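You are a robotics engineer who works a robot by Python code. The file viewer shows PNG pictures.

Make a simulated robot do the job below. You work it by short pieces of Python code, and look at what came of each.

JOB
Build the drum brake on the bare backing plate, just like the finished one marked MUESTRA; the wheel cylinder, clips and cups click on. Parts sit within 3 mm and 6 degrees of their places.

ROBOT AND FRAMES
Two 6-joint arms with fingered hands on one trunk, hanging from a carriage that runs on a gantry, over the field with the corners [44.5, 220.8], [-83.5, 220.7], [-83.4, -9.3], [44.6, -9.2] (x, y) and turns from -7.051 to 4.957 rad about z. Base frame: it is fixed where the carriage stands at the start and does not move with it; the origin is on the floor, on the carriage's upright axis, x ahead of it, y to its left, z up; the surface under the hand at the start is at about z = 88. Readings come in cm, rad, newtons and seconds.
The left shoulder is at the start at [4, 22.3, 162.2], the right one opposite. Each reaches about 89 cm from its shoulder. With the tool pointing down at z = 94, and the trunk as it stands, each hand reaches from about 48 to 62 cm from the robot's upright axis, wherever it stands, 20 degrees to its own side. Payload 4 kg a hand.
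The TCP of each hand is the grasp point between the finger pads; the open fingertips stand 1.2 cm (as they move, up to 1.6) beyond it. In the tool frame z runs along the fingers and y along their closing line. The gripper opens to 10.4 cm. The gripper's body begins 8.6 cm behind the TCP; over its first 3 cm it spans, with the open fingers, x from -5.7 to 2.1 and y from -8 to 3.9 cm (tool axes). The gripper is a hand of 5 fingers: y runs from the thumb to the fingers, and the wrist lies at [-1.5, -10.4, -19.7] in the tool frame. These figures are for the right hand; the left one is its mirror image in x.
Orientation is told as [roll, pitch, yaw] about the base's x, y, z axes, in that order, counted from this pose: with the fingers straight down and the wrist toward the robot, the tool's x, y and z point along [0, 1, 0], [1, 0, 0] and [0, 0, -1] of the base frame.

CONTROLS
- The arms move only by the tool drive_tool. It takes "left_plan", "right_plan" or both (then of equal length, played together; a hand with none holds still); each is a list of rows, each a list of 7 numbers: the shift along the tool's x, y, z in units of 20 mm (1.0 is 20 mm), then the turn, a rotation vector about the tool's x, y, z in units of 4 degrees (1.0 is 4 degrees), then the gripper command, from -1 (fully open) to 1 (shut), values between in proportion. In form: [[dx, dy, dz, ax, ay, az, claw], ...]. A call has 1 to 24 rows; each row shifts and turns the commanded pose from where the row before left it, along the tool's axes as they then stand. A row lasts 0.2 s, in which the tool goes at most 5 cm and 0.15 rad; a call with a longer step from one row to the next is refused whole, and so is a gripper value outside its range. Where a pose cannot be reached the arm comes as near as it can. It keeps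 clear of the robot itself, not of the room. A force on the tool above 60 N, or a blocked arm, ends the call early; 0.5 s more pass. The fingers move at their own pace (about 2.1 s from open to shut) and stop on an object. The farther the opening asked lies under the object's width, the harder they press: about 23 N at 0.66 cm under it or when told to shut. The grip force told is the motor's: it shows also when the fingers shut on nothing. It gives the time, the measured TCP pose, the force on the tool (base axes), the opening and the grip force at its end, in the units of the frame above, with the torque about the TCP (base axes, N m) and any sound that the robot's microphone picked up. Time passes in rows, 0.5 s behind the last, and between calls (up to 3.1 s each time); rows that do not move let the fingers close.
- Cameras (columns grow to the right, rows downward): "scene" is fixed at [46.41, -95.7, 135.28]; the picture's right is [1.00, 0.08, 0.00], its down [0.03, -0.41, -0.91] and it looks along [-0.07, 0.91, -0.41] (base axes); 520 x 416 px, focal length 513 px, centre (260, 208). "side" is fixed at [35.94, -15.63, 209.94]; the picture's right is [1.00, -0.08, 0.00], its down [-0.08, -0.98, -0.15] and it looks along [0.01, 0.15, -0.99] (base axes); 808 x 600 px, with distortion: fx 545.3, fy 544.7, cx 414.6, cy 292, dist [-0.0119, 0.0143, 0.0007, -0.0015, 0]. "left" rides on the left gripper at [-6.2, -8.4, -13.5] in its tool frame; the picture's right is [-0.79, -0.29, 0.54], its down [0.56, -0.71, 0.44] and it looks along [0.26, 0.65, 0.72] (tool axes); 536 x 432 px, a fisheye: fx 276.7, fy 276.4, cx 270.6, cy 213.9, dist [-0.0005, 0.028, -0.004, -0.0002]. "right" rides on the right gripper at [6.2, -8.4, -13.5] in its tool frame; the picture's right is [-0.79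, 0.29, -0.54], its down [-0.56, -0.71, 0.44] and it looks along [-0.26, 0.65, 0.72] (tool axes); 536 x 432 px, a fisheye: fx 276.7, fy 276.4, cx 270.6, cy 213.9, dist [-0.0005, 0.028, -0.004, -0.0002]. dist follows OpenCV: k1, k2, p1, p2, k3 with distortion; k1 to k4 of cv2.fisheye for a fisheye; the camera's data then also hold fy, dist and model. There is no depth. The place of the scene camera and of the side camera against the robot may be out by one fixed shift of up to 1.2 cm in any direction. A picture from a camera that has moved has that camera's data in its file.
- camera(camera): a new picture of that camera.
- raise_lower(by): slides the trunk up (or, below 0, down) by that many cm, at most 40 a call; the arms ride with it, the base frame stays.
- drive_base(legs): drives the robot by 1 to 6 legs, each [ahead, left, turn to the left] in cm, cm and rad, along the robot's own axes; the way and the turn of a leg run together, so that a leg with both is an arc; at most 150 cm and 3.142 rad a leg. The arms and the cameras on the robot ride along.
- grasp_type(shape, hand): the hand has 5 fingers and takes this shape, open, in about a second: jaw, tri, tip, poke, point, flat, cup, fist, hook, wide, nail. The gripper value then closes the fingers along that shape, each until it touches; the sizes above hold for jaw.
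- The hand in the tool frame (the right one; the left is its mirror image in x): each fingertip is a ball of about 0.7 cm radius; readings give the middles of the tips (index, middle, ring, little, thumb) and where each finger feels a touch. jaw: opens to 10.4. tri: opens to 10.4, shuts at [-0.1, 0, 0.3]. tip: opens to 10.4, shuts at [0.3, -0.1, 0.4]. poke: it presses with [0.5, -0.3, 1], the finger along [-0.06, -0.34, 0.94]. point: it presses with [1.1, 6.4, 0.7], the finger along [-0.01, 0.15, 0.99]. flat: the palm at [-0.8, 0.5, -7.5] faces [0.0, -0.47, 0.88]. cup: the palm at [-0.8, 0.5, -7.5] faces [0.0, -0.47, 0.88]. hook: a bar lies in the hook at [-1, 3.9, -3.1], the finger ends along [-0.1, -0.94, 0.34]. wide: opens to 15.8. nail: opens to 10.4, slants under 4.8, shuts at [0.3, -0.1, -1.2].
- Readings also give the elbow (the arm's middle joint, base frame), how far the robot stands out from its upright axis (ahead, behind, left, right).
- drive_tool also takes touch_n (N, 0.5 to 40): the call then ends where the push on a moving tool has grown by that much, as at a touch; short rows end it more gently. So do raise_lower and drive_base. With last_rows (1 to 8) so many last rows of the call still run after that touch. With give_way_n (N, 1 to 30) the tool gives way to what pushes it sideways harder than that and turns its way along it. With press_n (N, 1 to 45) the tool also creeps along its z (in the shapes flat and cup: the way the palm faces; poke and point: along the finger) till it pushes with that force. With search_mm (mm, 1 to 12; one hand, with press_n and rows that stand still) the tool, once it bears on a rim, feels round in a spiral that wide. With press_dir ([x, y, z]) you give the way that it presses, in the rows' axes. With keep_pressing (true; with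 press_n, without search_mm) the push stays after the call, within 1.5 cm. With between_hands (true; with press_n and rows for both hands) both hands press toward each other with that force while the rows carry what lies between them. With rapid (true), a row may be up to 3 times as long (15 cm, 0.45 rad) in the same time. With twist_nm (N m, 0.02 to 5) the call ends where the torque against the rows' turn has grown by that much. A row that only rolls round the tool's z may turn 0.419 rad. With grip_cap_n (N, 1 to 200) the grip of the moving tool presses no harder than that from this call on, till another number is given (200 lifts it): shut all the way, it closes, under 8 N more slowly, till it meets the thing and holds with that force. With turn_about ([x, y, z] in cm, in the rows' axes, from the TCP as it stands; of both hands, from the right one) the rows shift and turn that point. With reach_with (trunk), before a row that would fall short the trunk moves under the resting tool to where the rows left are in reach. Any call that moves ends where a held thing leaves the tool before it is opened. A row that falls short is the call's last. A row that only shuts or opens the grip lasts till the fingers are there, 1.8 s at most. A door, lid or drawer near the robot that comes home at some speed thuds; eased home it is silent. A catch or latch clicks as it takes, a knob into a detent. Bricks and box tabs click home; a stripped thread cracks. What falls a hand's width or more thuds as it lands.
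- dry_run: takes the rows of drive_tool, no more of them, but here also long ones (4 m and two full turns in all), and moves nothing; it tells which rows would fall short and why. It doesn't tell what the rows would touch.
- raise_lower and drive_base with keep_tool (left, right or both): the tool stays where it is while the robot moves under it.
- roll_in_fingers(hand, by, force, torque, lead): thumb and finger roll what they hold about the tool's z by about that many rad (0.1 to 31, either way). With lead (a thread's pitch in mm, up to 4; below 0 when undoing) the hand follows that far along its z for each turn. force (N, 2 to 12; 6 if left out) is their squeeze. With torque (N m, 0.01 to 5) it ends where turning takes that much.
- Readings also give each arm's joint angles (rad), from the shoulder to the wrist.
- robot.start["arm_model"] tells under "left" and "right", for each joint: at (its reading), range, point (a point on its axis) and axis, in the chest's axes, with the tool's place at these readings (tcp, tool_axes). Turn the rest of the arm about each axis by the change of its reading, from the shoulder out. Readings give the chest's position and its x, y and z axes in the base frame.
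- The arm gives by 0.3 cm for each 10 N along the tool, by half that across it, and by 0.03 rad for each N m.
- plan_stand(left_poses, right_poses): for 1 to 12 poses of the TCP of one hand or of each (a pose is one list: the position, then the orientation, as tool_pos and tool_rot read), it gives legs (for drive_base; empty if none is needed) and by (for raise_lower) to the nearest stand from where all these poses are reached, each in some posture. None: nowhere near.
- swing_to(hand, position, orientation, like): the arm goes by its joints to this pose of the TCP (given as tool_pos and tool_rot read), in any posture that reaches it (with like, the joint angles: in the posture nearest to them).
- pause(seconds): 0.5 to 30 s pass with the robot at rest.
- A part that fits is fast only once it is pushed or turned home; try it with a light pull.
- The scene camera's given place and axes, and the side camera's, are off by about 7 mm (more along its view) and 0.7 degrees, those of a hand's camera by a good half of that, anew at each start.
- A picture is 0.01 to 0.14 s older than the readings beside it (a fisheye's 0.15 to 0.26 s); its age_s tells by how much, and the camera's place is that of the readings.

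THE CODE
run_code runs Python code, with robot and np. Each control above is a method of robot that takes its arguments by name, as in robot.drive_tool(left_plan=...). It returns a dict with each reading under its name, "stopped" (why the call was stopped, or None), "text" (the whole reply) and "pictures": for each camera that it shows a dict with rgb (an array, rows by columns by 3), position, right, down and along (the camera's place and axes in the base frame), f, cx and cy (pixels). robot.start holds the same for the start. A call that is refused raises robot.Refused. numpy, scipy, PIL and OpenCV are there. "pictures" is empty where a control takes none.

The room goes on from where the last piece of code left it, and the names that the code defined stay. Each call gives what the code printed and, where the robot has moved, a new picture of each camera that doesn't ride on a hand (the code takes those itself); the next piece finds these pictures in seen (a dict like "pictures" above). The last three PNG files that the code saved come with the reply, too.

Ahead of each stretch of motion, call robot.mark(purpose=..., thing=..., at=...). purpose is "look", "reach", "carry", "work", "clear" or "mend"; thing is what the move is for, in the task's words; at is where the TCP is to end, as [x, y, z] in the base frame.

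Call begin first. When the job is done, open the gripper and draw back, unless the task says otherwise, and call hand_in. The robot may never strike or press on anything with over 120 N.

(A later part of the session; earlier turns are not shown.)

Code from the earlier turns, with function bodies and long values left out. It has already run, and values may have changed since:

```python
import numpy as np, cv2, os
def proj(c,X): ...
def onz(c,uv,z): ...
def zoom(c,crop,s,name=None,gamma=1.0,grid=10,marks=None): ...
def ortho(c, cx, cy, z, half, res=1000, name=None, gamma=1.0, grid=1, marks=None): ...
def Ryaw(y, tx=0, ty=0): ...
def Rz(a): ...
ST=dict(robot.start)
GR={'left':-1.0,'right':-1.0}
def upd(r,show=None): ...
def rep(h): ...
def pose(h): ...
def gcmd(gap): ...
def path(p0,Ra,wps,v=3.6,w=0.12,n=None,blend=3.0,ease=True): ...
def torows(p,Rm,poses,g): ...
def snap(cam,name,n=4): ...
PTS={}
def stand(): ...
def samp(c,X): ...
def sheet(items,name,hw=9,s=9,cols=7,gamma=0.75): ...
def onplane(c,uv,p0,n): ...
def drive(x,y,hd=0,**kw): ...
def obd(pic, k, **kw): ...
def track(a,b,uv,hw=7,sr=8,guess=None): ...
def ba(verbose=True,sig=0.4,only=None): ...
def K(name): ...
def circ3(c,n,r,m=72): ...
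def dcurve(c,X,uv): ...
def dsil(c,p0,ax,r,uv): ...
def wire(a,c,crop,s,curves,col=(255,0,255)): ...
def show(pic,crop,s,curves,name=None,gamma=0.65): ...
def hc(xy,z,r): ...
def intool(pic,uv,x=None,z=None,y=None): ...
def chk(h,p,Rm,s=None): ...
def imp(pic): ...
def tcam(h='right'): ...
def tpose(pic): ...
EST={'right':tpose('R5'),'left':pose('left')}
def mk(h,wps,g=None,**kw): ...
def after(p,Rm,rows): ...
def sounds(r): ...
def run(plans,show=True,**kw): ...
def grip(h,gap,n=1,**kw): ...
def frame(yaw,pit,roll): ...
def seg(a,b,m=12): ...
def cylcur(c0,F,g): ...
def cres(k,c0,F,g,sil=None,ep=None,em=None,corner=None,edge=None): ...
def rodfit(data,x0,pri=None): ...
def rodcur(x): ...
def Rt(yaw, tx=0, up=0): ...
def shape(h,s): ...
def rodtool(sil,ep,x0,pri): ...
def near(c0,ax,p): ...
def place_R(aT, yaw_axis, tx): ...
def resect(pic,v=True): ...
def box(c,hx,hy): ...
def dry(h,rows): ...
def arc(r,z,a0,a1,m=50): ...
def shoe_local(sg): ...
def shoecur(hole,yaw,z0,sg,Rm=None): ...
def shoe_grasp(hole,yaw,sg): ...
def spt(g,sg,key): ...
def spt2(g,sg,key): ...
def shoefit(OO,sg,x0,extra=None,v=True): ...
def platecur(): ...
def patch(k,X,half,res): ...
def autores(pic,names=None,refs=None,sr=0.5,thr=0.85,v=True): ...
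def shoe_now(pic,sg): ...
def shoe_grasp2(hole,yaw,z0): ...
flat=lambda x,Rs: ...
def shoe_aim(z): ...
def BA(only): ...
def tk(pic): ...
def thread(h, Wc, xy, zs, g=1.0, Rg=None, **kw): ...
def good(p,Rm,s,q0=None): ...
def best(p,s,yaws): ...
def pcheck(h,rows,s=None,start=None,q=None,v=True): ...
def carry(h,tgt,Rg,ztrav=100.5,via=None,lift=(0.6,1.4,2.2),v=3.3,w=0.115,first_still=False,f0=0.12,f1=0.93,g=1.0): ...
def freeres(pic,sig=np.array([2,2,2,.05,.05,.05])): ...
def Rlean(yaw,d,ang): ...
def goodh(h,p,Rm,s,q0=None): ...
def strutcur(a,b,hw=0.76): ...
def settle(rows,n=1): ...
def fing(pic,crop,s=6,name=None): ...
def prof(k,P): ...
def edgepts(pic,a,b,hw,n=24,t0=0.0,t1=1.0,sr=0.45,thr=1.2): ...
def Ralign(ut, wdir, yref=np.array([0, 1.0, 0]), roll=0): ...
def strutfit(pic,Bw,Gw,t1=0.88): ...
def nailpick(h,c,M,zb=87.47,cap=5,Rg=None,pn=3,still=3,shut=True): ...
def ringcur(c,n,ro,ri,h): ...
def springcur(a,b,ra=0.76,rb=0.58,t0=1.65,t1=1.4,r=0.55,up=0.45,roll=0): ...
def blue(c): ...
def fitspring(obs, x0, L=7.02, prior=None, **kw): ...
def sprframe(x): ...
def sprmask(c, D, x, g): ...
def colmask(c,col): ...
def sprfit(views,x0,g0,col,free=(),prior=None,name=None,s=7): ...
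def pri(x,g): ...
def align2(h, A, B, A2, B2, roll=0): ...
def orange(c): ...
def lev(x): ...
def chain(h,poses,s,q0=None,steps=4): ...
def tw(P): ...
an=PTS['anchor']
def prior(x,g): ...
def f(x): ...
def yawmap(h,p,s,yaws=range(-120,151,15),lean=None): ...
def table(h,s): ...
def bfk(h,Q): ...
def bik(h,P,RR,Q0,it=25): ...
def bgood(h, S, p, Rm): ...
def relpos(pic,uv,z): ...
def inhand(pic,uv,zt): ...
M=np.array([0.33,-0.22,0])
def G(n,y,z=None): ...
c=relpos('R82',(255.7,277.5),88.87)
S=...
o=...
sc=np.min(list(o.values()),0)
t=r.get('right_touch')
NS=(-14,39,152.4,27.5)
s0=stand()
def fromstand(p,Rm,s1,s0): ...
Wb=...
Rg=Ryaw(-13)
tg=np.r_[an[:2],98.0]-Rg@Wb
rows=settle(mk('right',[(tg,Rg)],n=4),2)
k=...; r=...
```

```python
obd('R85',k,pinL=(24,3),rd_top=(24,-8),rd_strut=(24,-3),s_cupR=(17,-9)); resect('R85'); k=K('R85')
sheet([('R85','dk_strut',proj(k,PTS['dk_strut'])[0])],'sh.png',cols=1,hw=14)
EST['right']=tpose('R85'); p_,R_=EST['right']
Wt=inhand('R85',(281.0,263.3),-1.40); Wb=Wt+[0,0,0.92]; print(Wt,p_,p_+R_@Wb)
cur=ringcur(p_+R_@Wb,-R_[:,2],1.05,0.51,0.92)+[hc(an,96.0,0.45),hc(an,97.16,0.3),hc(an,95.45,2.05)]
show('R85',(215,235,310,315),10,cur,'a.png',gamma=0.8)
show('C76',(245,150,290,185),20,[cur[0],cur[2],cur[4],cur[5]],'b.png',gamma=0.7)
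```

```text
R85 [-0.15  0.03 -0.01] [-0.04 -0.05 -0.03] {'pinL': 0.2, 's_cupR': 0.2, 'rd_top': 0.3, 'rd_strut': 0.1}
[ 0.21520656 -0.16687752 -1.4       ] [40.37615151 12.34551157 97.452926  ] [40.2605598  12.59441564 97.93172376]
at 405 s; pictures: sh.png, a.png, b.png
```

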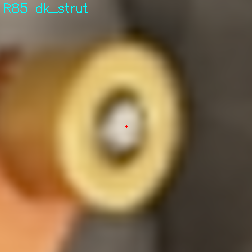

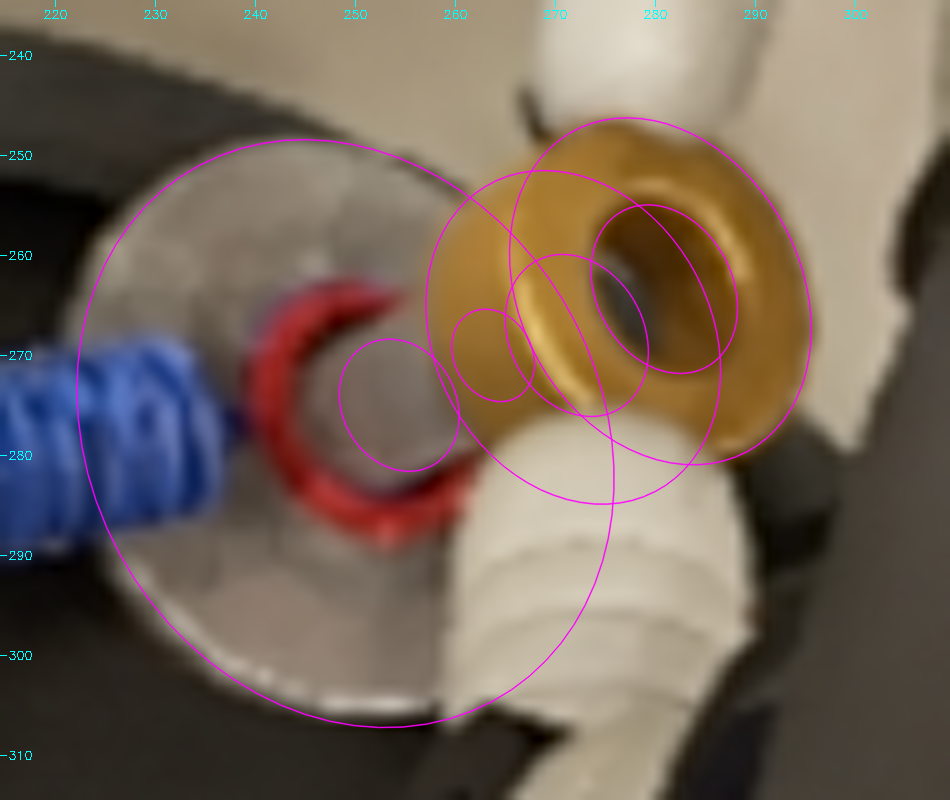

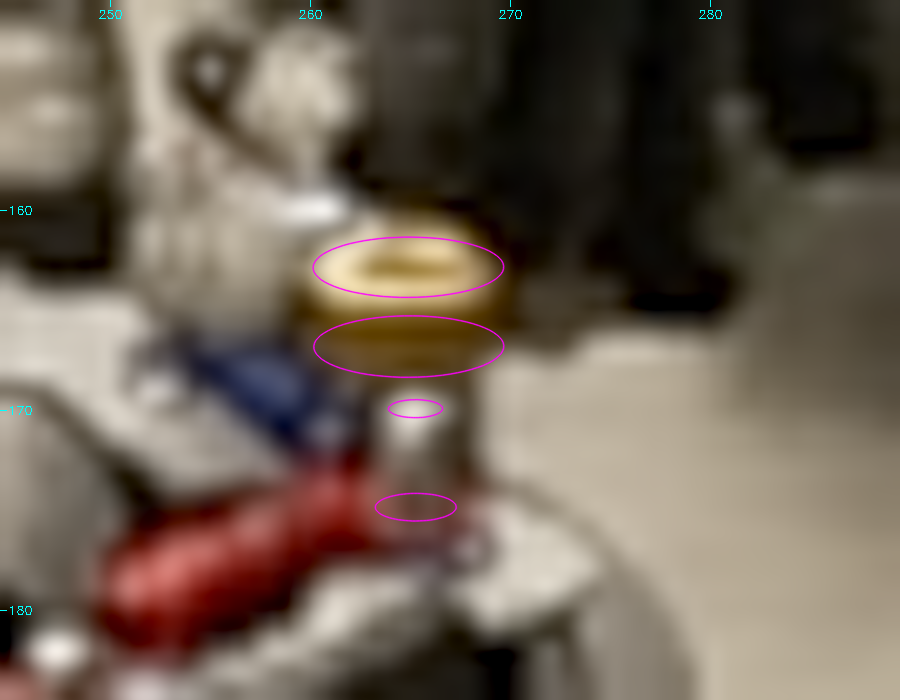

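```python
axy=[40.31,12.75]
r=thread('right',Wb,axy,[97.7,97.45,97.28,97.12,96.97,96.82,96.67,96.55,96.55],touch_n=2.5); print(r.get('right_touch'))
snap('right','R86'); zoom(K('R86'),(225,225,315,305),10,'a.png',0.8)
```

```text
> right_touch: [[0.54, 0.77, -1.23], -, -, -, [0.12, -1.21, -1.24]]
  > right joints allow a turn about the tool's z of: [2.269, -3.316]
right t 407.5 pos [40.54, 12.53, 96.03] rpy [ -0.2  -0.2 -12.9] F [0.1, -0.6, 0.0] gap 1.67 grip 2.9 q [-0.33  0.47  0.    1.68 -0.1  -0.91  1.  ]
   read - aim [ 0.11  0.03 -0.04 -0.   -0.05  0.04] T [0.0, -0.03, -0.02]
[[0.54, 0.77, -1.23], None, None, None, [0.12, -1.21, -1.24]]
at 408 s; pictures: scene, side, a.png
```

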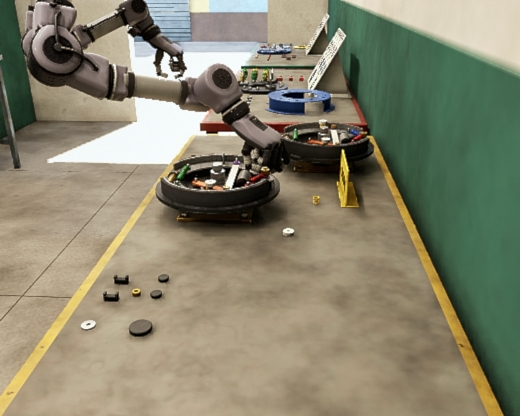

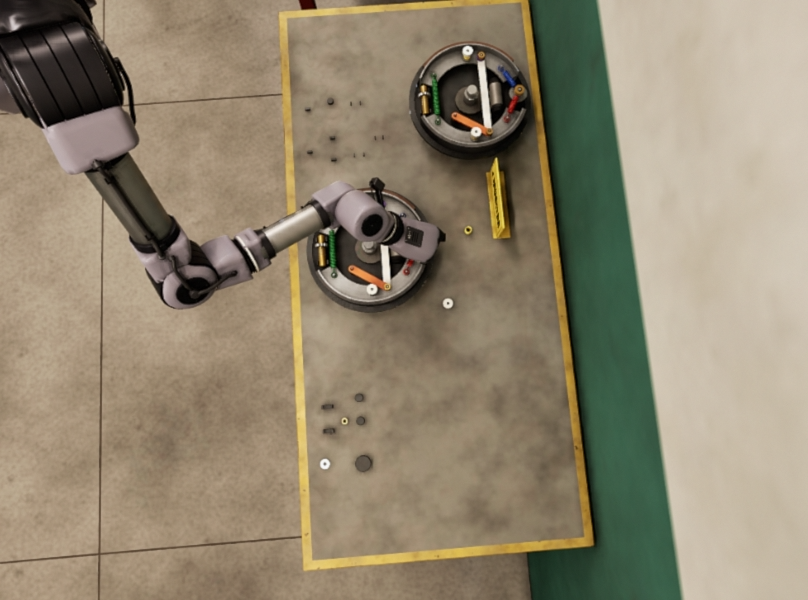

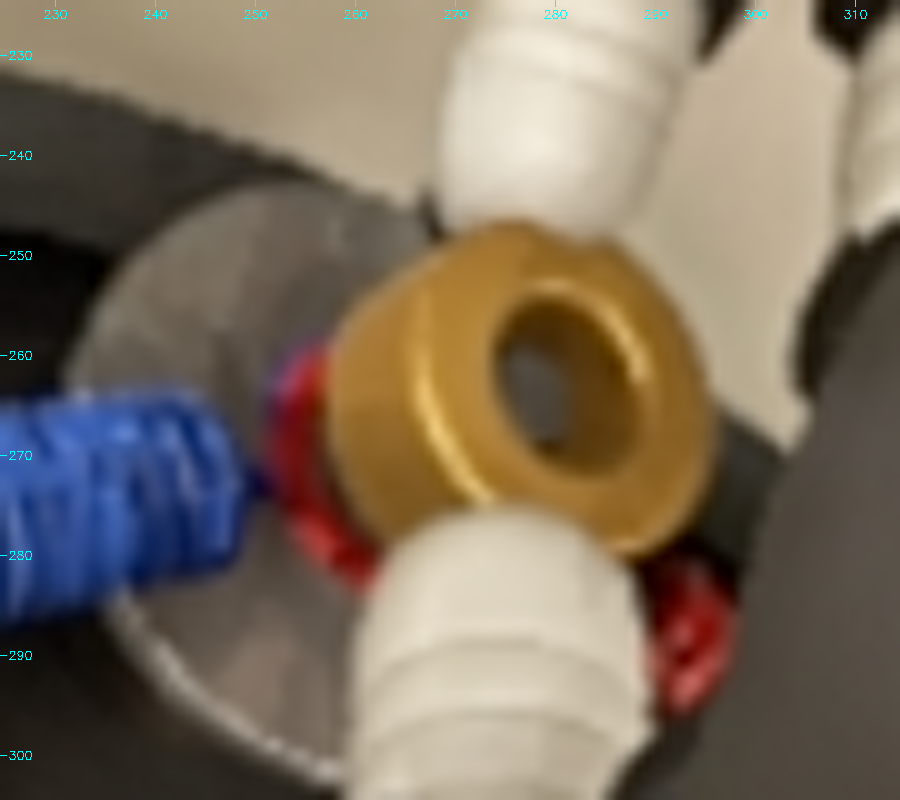

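```python
robot.mark(purpose='work',thing='big clip',at=[40.5,12.5,95.6])
r=thread('right',Wb,axy,[96.45,96.35,96.25,96.15,96.05,95.95,95.85,95.85],touch_n=6,grip_cap_n=10); print(r.get('right_touch'))
snap('right','R87'); zoom(K('R87'),(225,225,315,305),10,'a.png',0.8)
```

```text
> right_touch: [[0.52, 0.76, -0.9], -, -, -, [0.02, -1.19, -1.25]]
  > right joints allow a turn about the tool's z of: [2.443, -3.316]
  > heard: snap
right t 409.6 pos [40.46, 12.51, 95.47] rpy [ -0.2  -0.2 -12.9] F [-2.1, -0.9, 2.6] gap 1.66 grip 10.0 q [-0.32  0.46  0.    1.66 -0.1  -0.89  1.  ]
   read - aim [ 0.03  0.01  0.1  -0.   -0.05  0.04] T [0.0, -0.04, -0.02]
[[0.52, 0.76, -0.9], None, None, None, [0.02, -1.19, -1.25]]
at 410 s; pictures: scene, side, a.png
```

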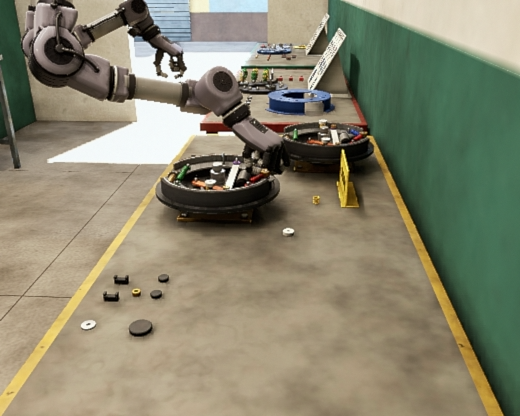

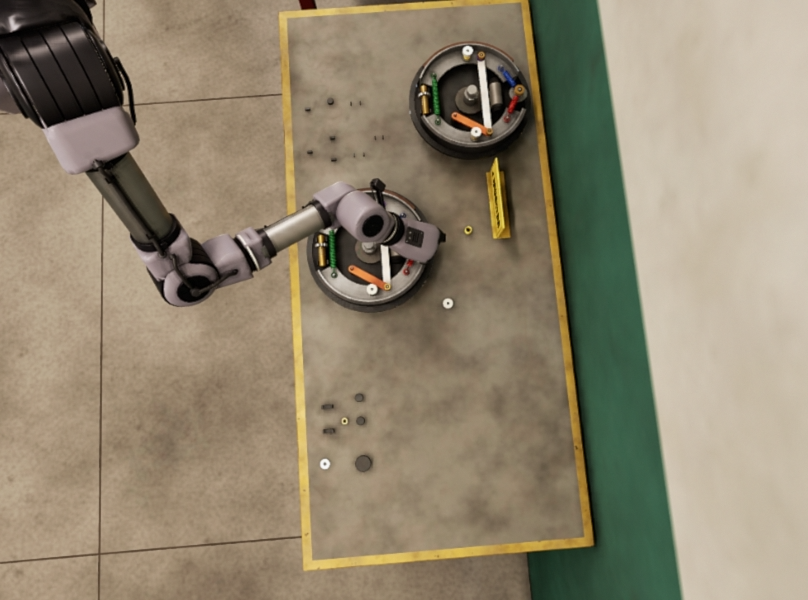

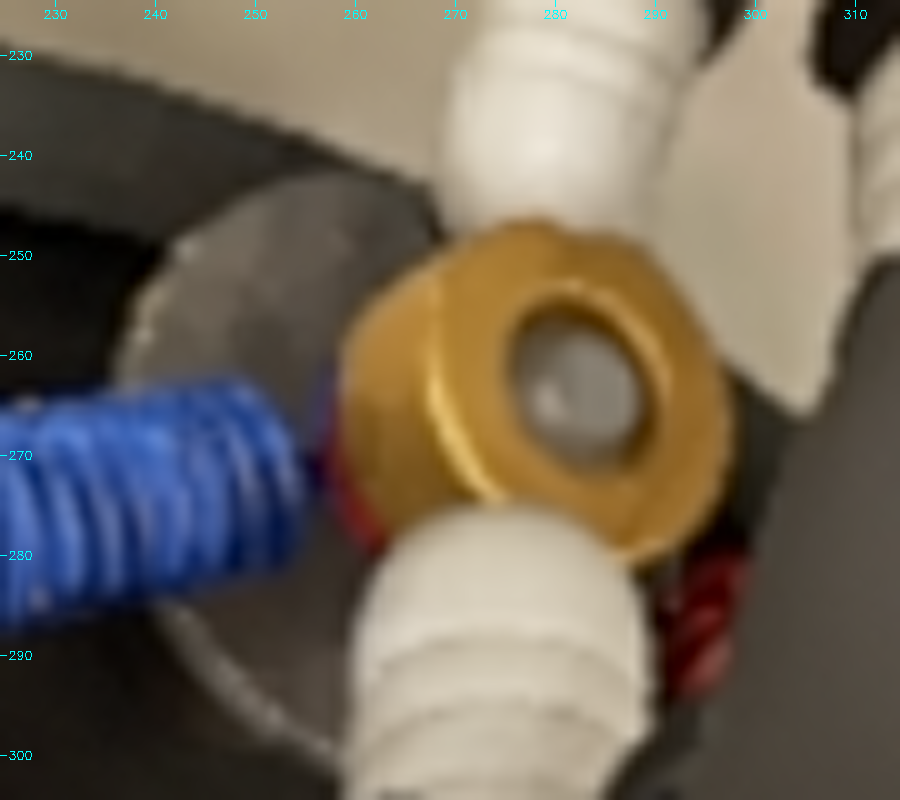

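```python
robot.mark(purpose='clear',thing='big clip',at=[40.5,12.5,100.0])
r=grip('right',2.7,n=2); print(r.get('right_touch'))
EST['right']=(pose('right')[0],EST['right'][1]); p_,R_=EST['right']
cb=np.array([21.19,-24.12,88.67]); Rg=Ryaw(-105); tg=np.r_[cb[:2],90.3]-Rg@M
rows1=torows(p_,R_,[(p_+[0,0,z],R_) for z in (0.8,2.1,3.5)],GR['right']); p1=p_+[0,0,3.5]
poses=path(p1,R_,[(np.array([39.8,10.5,101.0]),Ryaw(-17)),(np.array([30,-9,100.3]),Ryaw(-62)),(np.r_[tg[:2]+[1.0,1.5],95],Ryaw(-100)),(tg,Rg)],v=3.7,w=0.125,blend=3)
g=np.interp(np.arange(len(poses)),[1,7],[GR['right'],gcmd(2.4)])
rows=settle(rows1+torows(p1,R_,poses,g),2); print(len(rows))
if pcheck('right',rows) and dry('right',rows):
    robot.mark(purpose='reach',thing='second small clip',at=[float(tg[0]),float(tg[1]),87.5])
    r=run({'right':rows}); snap('right','R88'); print(ST['right_fingertips'])
    show('R88',(180,190,350,350),6,ringcur(np.r_[cb[:2],87.95],[0,0,1],0.71,0.31,0.72),'a.png',gamma=0.8)
    snap('side','S74',8); ortho(K('S74'),38,13,96.6,8,700,'b.png',0.7)
    snap('scene','C77'); zoom(K('C77'),(85,235,185,335),8,'c.png',0.7)
```

```text
> right_mean force: [-0.57, 0.0, 0.92]
  > right joints allow a turn about the tool's z of: [2.443, -3.316]
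right t 411.3 pos [40.52, 12.49, 95.38] rpy [ -0.2  -0.2 -12.9] F [-0.5, -0.3, 0.6] gap 2.73 grip 0.0 q [-0.32  0.46  0.    1.65 -0.11 -0.89  1.  ]
   read - aim [ 0.09 -0.01  0.01 -0.   -0.05  0.04] T [0.03, 0.02, 0.02]
None
21
ik ok True n 21 min margin 0.10  min q2 0.47  min|q5| 0.91  min elbow 1.18  max step 0.20
  > right_mean force: [0.38, -0.31, -0.36]
  > right joints allow a turn about the tool's z of: [1.047, -0.873]
right t 415.8 pos [20.65, -24.22, 90.25] rpy [   0.2    0.  -104.7] F [0.0, 0.0, -0.1] gap 2.43 grip 0.2 q [-0.68  0.82  0.    1.19  0.4  -1.02  2.37]
   read - aim [-0.16  0.03 -0.05 -0.06 -0.22  0.32] T [0.02, 0.0, 0.01]
[[0.8, 1.78, -1.19], [-1.02, -0.35, -4.65], [-2.51, -0.64, -5.5], [-4.16, -0.96, -6.17], [-0.07, -1.98, -1.29]]
at 416 s; pictures: scene, side, a.png, b.png, c.png
```

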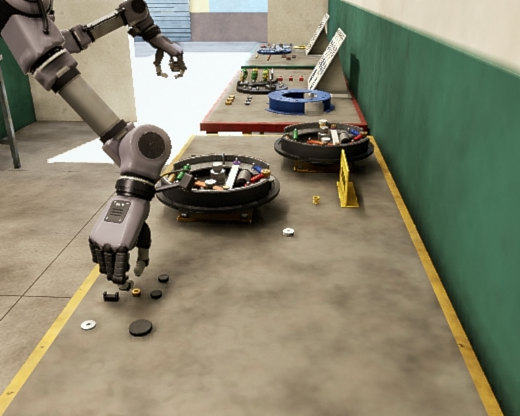

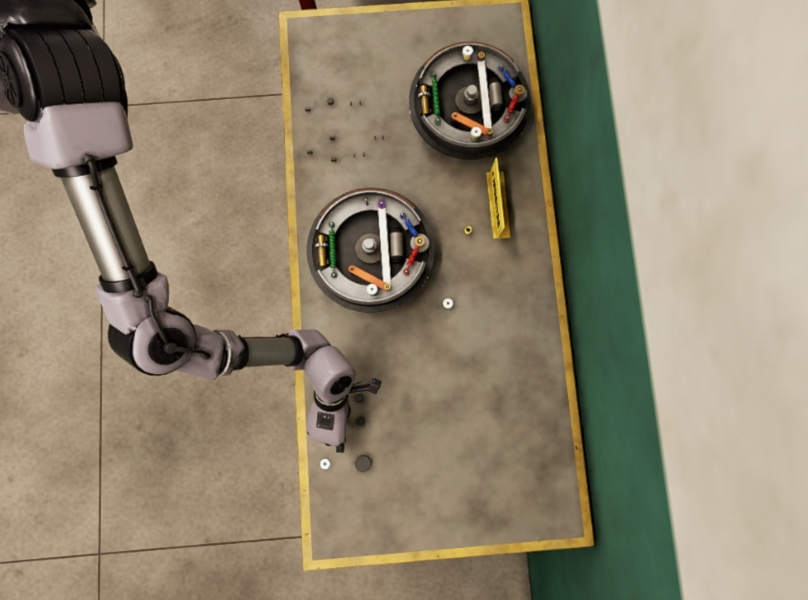

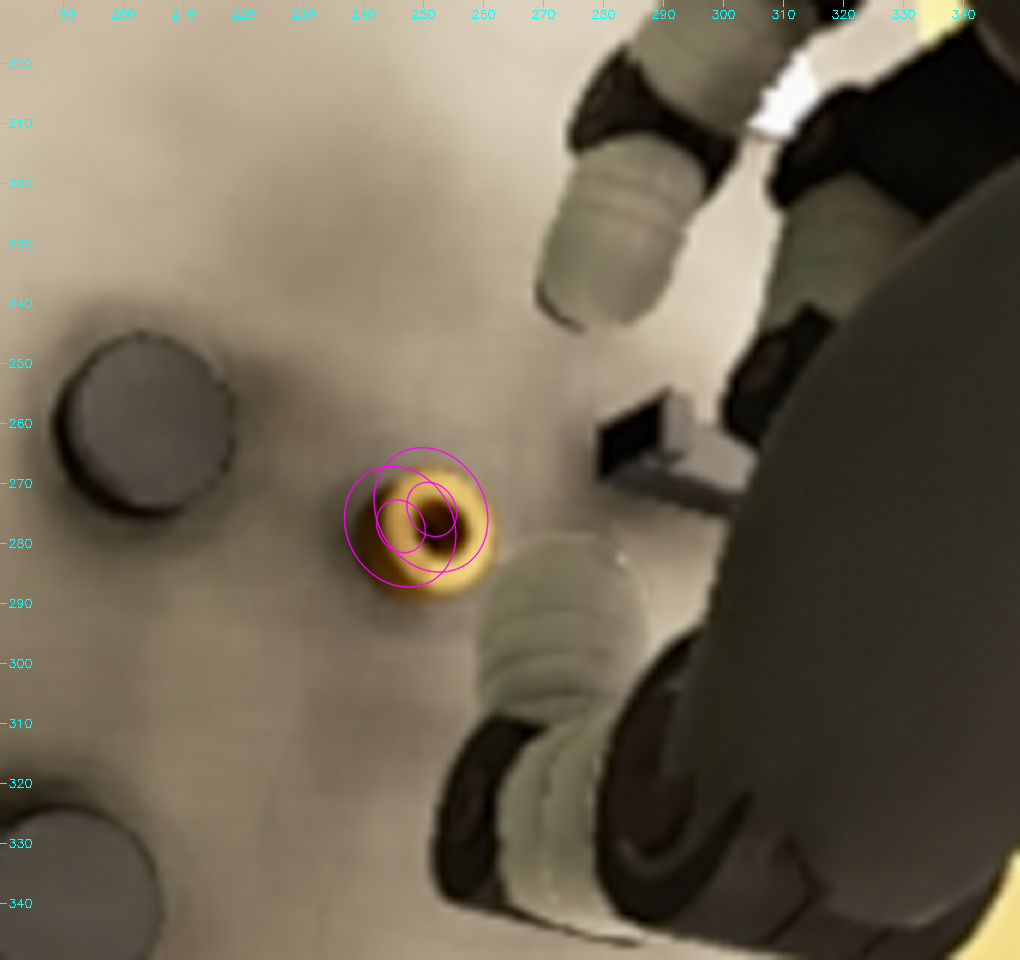

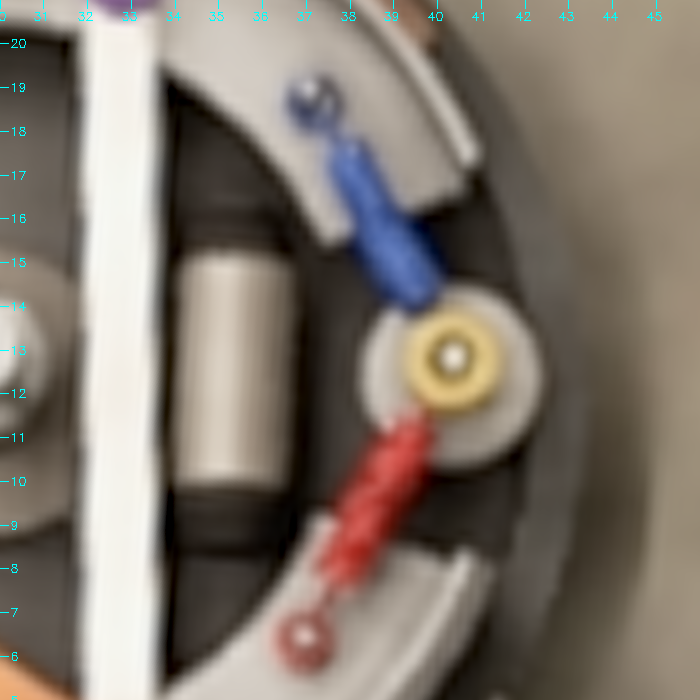

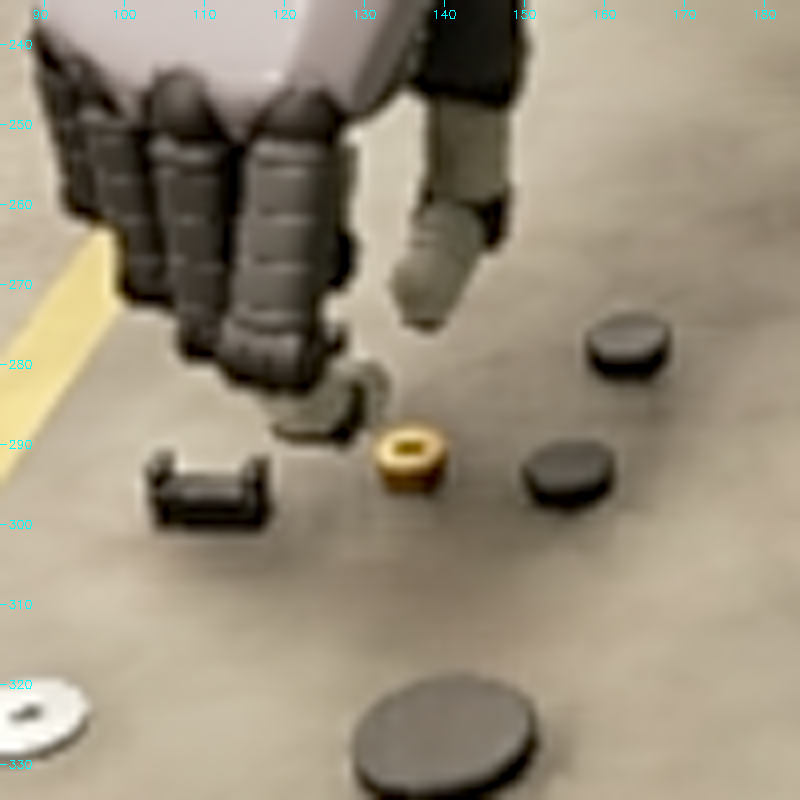

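```python
c=relpos('R88',(252.8,277.5),88.67); print(c,tpose('R88')[0],EST['right'][0])
r=nailpick('right',c,np.array([0.33,-0.2,0]),shut=False)
snap('right','R89'); zoom(K('R89'),(230,215,320,315),8,'a.png',0.8)
```

```text
[ 21.2138668  -24.06893936  88.6794211 ] [ 20.66306837 -24.10687533  90.2905789 ] [ 20.81430429 -24.2470934   90.3       ]
  > right joints allow a turn about the tool's z of: [0.698, -0.873]
  > right_mean force: [0.13, -0.04, 0.37]
  > right_touch: [-, -, -, -, [0.49, -1.52, -0.5]]
  > right joints allow a turn about the tool's z of: [0.698, -0.873]
right t 418.4 pos [20.81, -24.18, 87.57] rpy [   0.2    0.  -104.7] F [-0.7, -0.5, 1.2] gap 2.42 grip 0.0 q [-0.55  0.74  0.    1.02  0.33 -0.97  2.28]
   read - aim [-0.03 -0.   -0.15 -0.06 -0.22  0.32] T [-0.02, 0.01, -0.01]
[None, None, None, None, [0.49, -1.52, -0.5]]
at 418 s; pictures: scene, side, a.png
```

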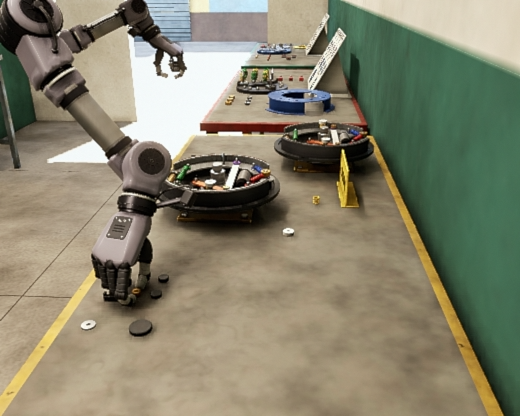

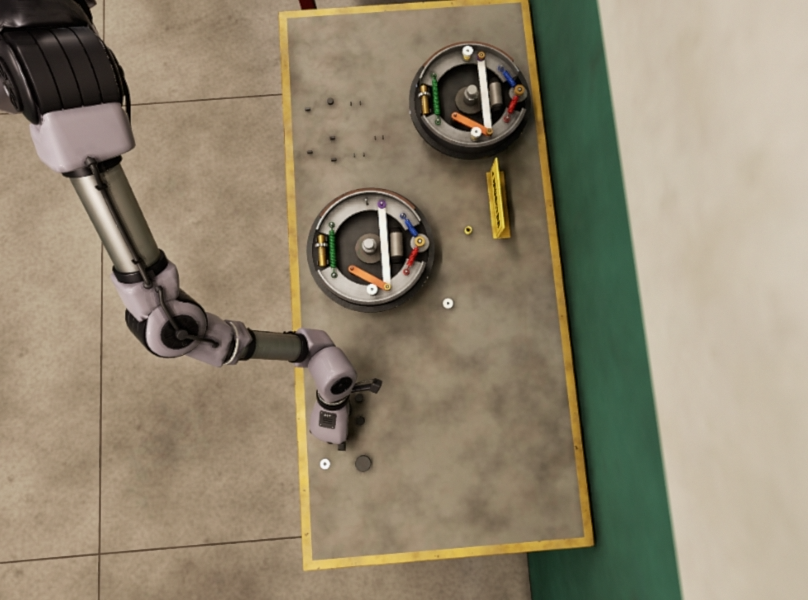

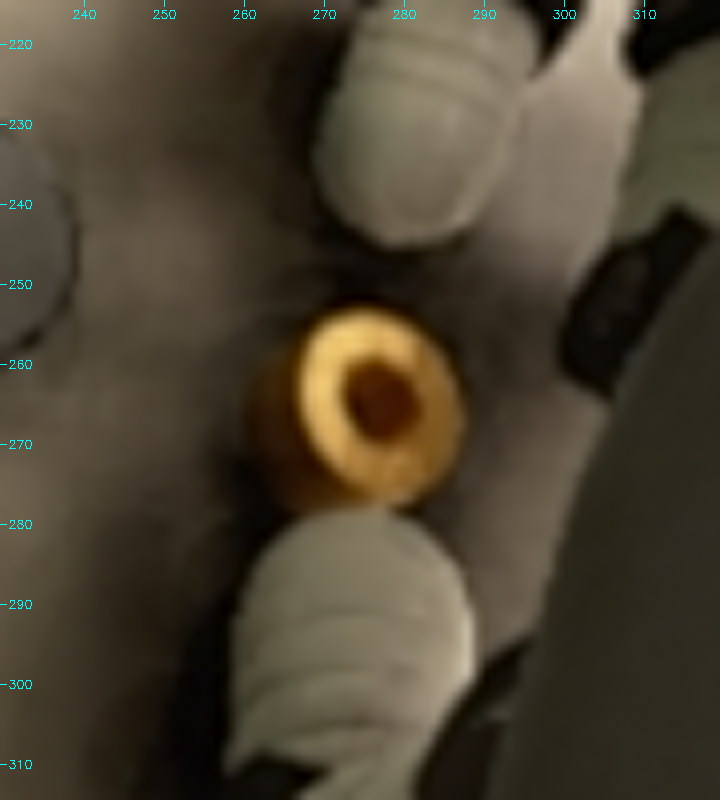

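```python
r=grip('right',0,n=5,grip_cap_n=6,press_n=3); print(ST['right_fingertips'],r.get('right_touch'))
snap('right','R90'); zoom(K('R90'),(230,215,320,315),8,'c.png',0.8)
t=r.get('right_touch'); rs_=PTS['rd_strut']
if t and t[0] is not None and t[4] is not None and ST['right_grasp_force']>3:
    Rg=Rlean(-46,-33,5); Wb=np.array([0.33,-0.15,-0.5]); tg=np.r_[rs_[:2],97.6]-Rg@Wb
    robot.mark(purpose='carry',thing='second small clip',at=[float(tg[0]),float(tg[1]),95.5])
    EST['right']=pose('right'); p_=EST['right'][0]
    rows=settle(carry('right',tg,Rg,ztrav=100.8,lift=(0.6,1.5,2.6),via=[((p_[0]+2.5,p_[1]+3,95),0.12),((29,-7,100.8),0.55)],v=3.8,w=0.12,f1=0.98),2)
    if pcheck('right',rows) and dry('right',rows):
        r=run({'right':rows}); print(r.get('right_touch'))
        snap('right','R91'); snap('scene','C78'); k=K('R91')
        zoom(k,(0,0,536,432),2,'a.png',0.7,grid=20)
        nm=['pinL','rd_top','rd_low','dk_low','post','rd_strut','spindle','anchor','s_cupR']
        sheet([('R91',n,proj(k,PTS[n])[0]) for n in nm],'sh.png',cols=9)
        zoom(k,(215,215,320,335),8,'b.png',0.8)
```

```text
> right_mean force: [-0.29, 0.25, 3.1]
  > right_touch: [[0.57, 0.57, -0.99], -, -, -, [0.16, -0.92, -1.2]]
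  > right joints allow a turn about the tool's z of: [0.698, -0.873]
right t 420.6 pos [20.83, -24.13, 87.44] rpy [ 2.000e-01 -1.000e-01 -1.047e+02] F [-0.9, 0.4, 3.7] gap 1.04 grip 6.4 q [-0.54  0.74  0.    1.02  0.32 -0.97  2.28]
   read - aim [ 0.02  0.05 -0.13 -0.11  0.03  0.  ] T [-0.07, -0.03, 0.01]
[[0.7, 0.93, -1.16], [-1.04, -0.24, -5.87], [-2.65, -0.63, -6.57], [-4.33, -0.86, -6.99], [0.07, -1.35, -1.41]] [[0.57, 0.57, -0.99], None, None, None, [0.16, -0.92, -1.2]]
ik ok True n 21 min margin 0.15  min q2 0.05  min|q5| 0.98  min elbow 1.05  max step 0.20
  > right_mean force: [0.55, -0.06, -0.34]
  > right_touch: [[0.61, 0.47, -1.2], -, -, -, [0.15, -0.82, -1.35]]
  > right joints allow a turn about the tool's z of: [1.047, -3.491]
right t 424.9 pos [32.91, 21.42, 97.1] rpy [ -1.    5.3 -46.3] F [-1.0, 0.1, -0.1] gap 0.84 grip 6.5 q [-0.23  0.05  0.    1.78 -0.49 -1.42  1.34]
   read - aim [ 0.31 -0.15  0.    0.4   0.25 -0.26] T [0.01, 0.02, -0.03]
[[0.61, 0.47, -1.2], None, None, None, [0.15, -0.82, -1.35]]
at 425 s; pictures: scene, side, a.png, sh.png, b.png
```

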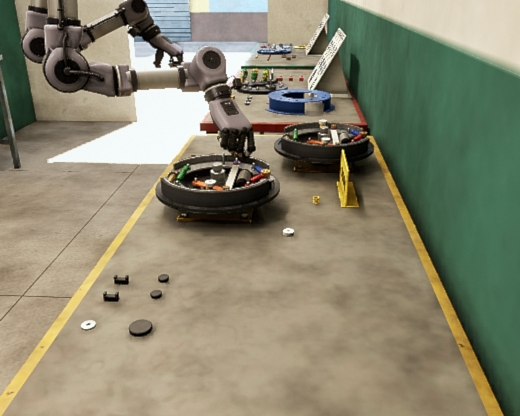

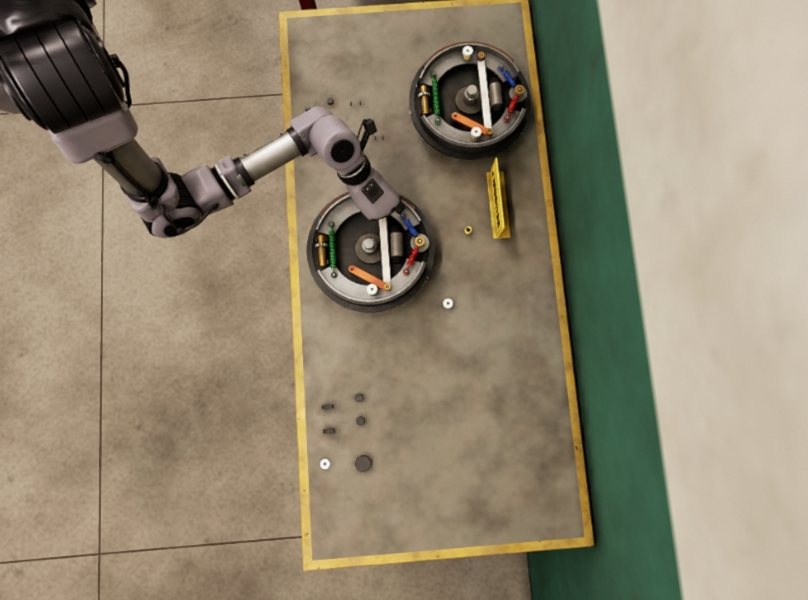

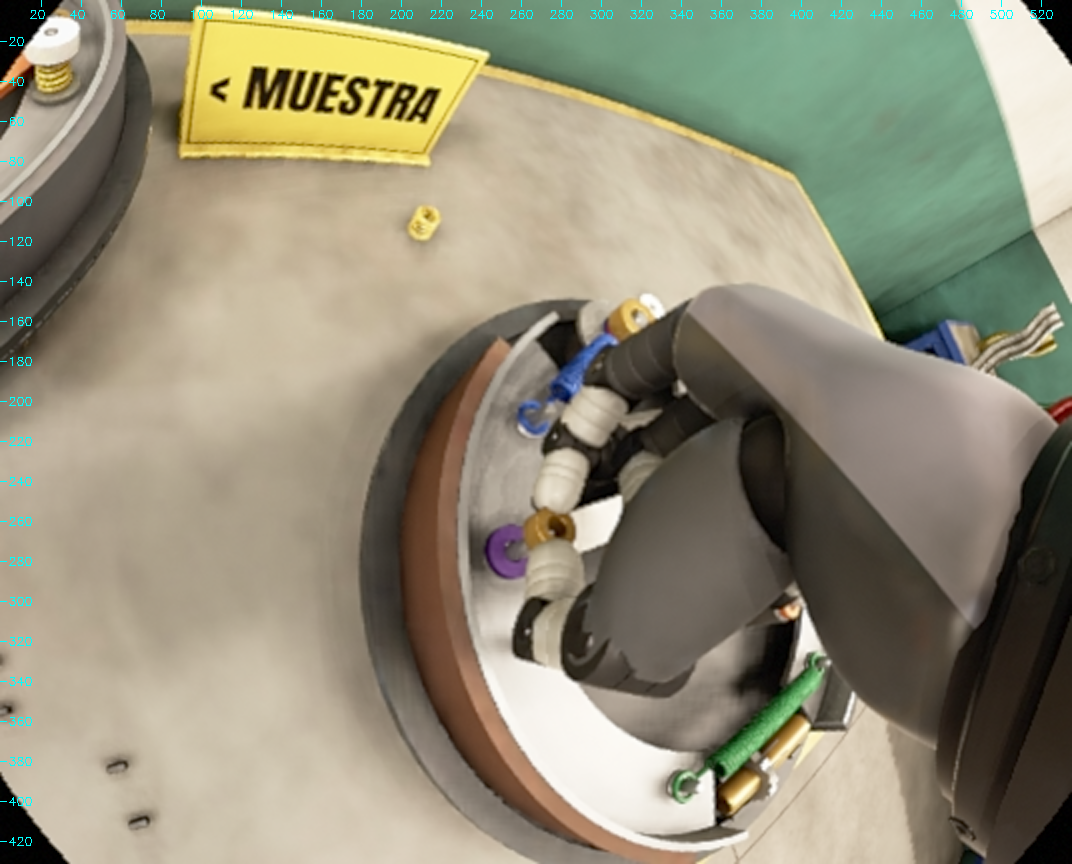

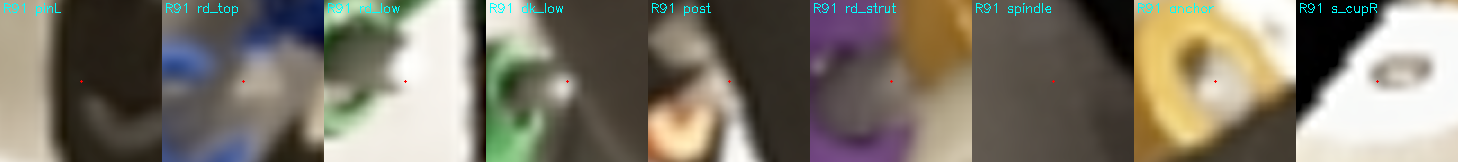

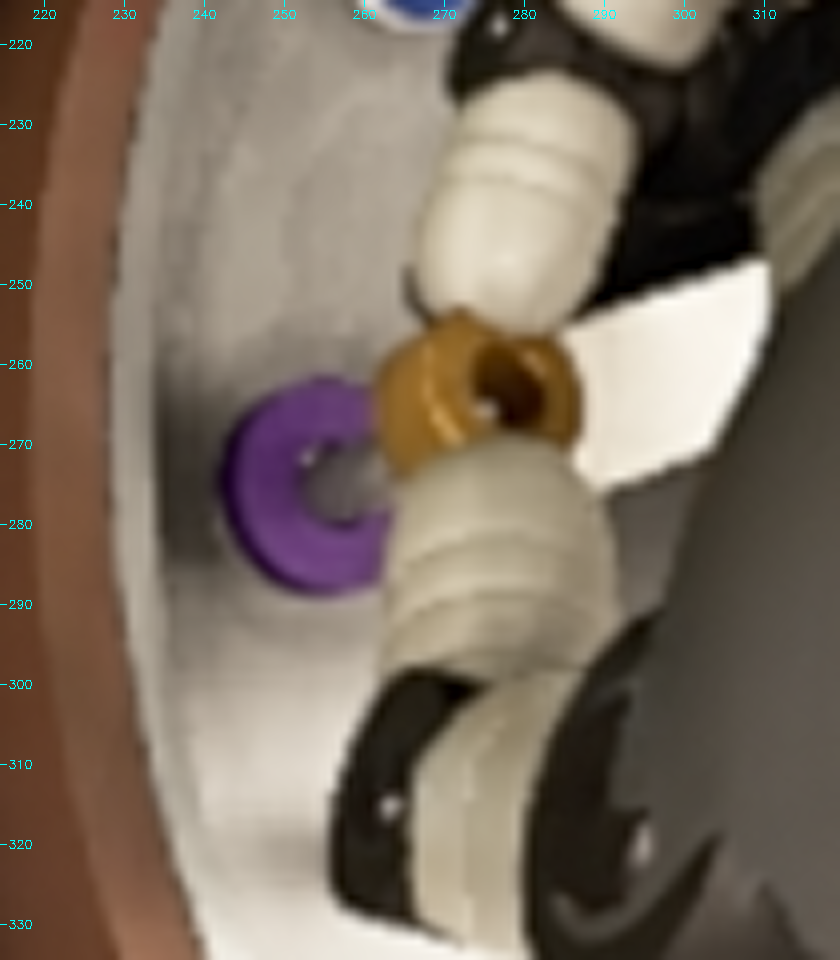

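```python
obd('R91',k,rd_top=(14,-5),dk_low=(-4,7),anchor=(8,-3),s_cupR=(24,-10)); resect('R91'); k=K('R91')
EST['right']=tpose('R91'); p_,R_=EST['right']
Wt=inhand('R91',(277.8,263.3),-1.22); Wb=Wt+[0,0,0.72]; print(Wt,p_,pose('right')[0],p_+R_@Wb,'pin base',onz(k,np.array([256.5,274.8]),95.95))
cur=ringcur(p_+R_@Wb,-R_[:,2],0.71,0.32,0.72)+[hc(rs_,95.95,0.28),hc(rs_,96.76,0.17),hc(rs_,95.95,0.9)]
show('R91',(230,240,300,300),13,cur,'a.png',gamma=0.8)
show('R91',(320,365,380,415),13,[hc(PTS['rd_low'],96.41,0.17),hc(PTS['rd_low'],95.6,0.28)],'b.png',gamma=1.3)
print((R_.T@(PTS['pinL']-p_)).round(2))
```

```text
R91 [-0.05  0.04 -0.06] [ 0.03 -0.07 -0.27] {'anchor': 0.4, 's_cupR': 0.3, 'dk_low': 0.8, 'rd_top': 0.5}
[ 0.32129276 -0.16419864 -1.22      ] [32.75767687 21.4247681  97.19213645] [32.91 21.42 97.1 ] [32.91620359 21.73890606 97.69847314] pin base [32.76726968 21.81778964 95.95      ]
[-1.66 -3.01 -0.46]
at 425 s; pictures: a.png, b.png
```

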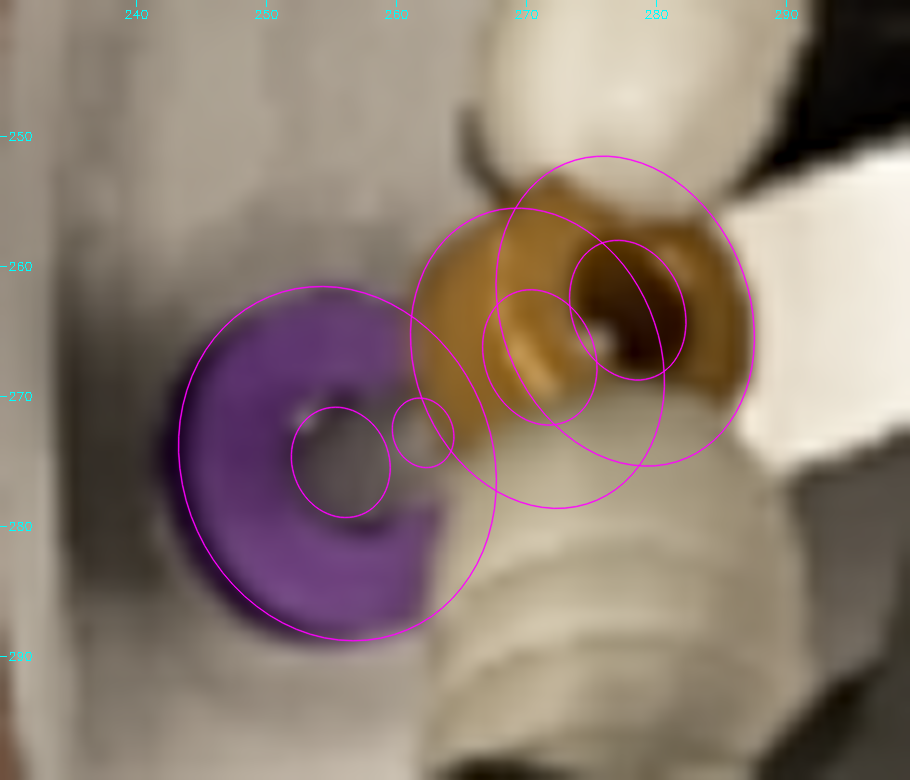

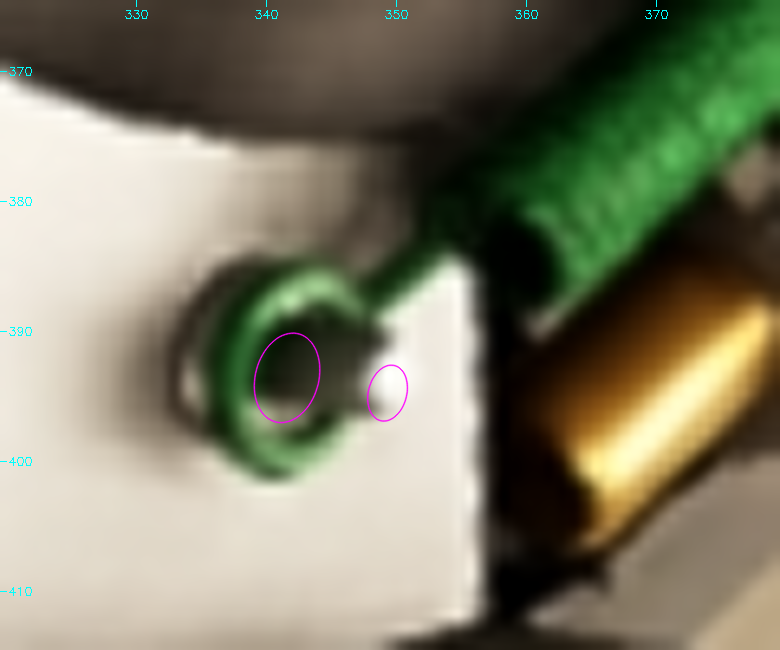

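```python
rxy=[32.765,21.85]
r=thread('right',Wb,rxy,[97.4,97.1,96.92,96.77,96.62,96.47,96.35,96.35],touch_n=2.5); print(r.get('right_touch'))
snap('right','R92'); zoom(K('R92'),(225,225,315,325),9,'a.png',0.8)
```

```text
> right_touch: [[0.5, 0.4, -1.21], -, -, -, [0.08, -0.82, -1.34]]
  > right joints allow a turn about the tool's z of: [1.047, -3.491]
right t 426.7 pos [32.61, 21.41, 95.7] rpy [ -1.    5.3 -46.4] F [0.0, 2.4, -0.7] gap 0.87 grip 6.7 q [-0.23  0.05  0.    1.74 -0.5  -1.38  1.36]
   read - aim [ 0.   -0.13 -0.14  0.07 -0.2  -0.18] T [-0.05, -0.01, -0.02]
[[0.5, 0.4, -1.21], None, None, None, [0.08, -0.82, -1.34]]
at 427 s; pictures: scene, side, a.png
```

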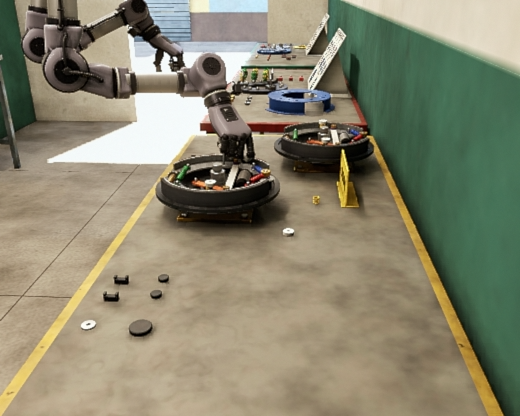

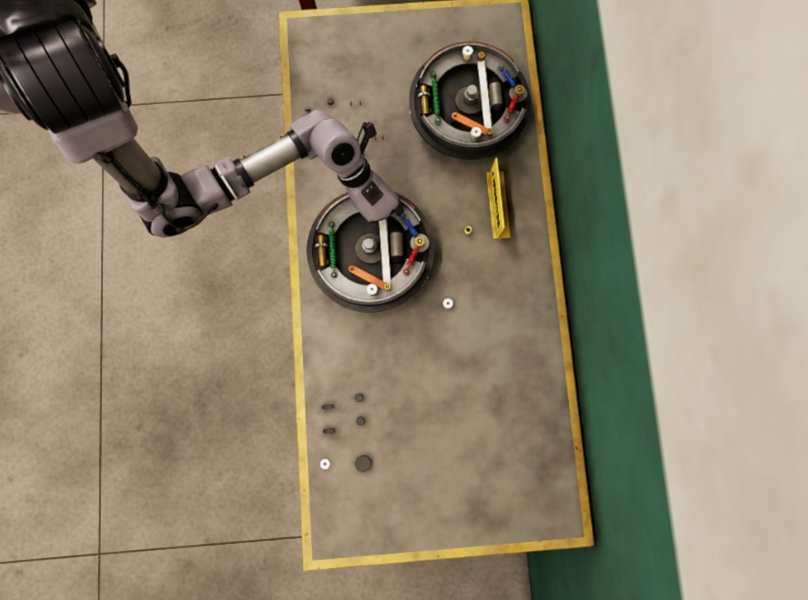

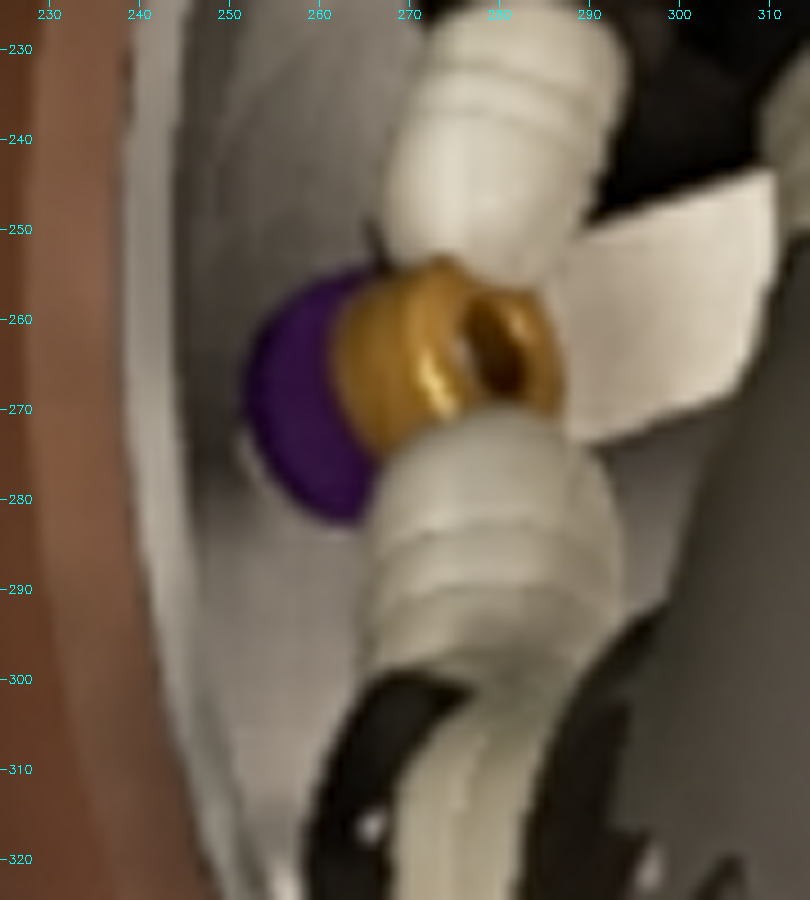

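```python
rxy=[32.765+0.10,21.85+0.15]
r=thread('right',Wb,rxy,[96.37,96.37,96.37]); print(r.get('right_touch'))
snap('right','R93'); zoom(K('R93'),(225,225,315,325),9,'a.png',0.8)
```

```text
> right_mean force: [-0.72, -0.14, -0.16]
  > right_touch: [[0.45, 0.37, -1.04], -, -, -, [0.08, -0.8, -1.32]]
  > right joints allow a turn about the tool's z of: [1.047, -3.491]
right t 427.4 pos [32.63, 21.66, 95.65] rpy [ -1.    5.3 -46.4] F [-1.7, 0.0, 0.5] gap 0.87 grip 5.5 q [-0.23  0.05  0.    1.73 -0.5  -1.38  1.36]
   read - aim [-0.08 -0.03 -0.21  0.07 -0.28 -0.19] T [0.02, -0.01, 0.02]
[[0.45, 0.37, -1.04], None, None, None, [0.08, -0.8, -1.32]]
at 427 s; pictures: scene, side, a.png
```

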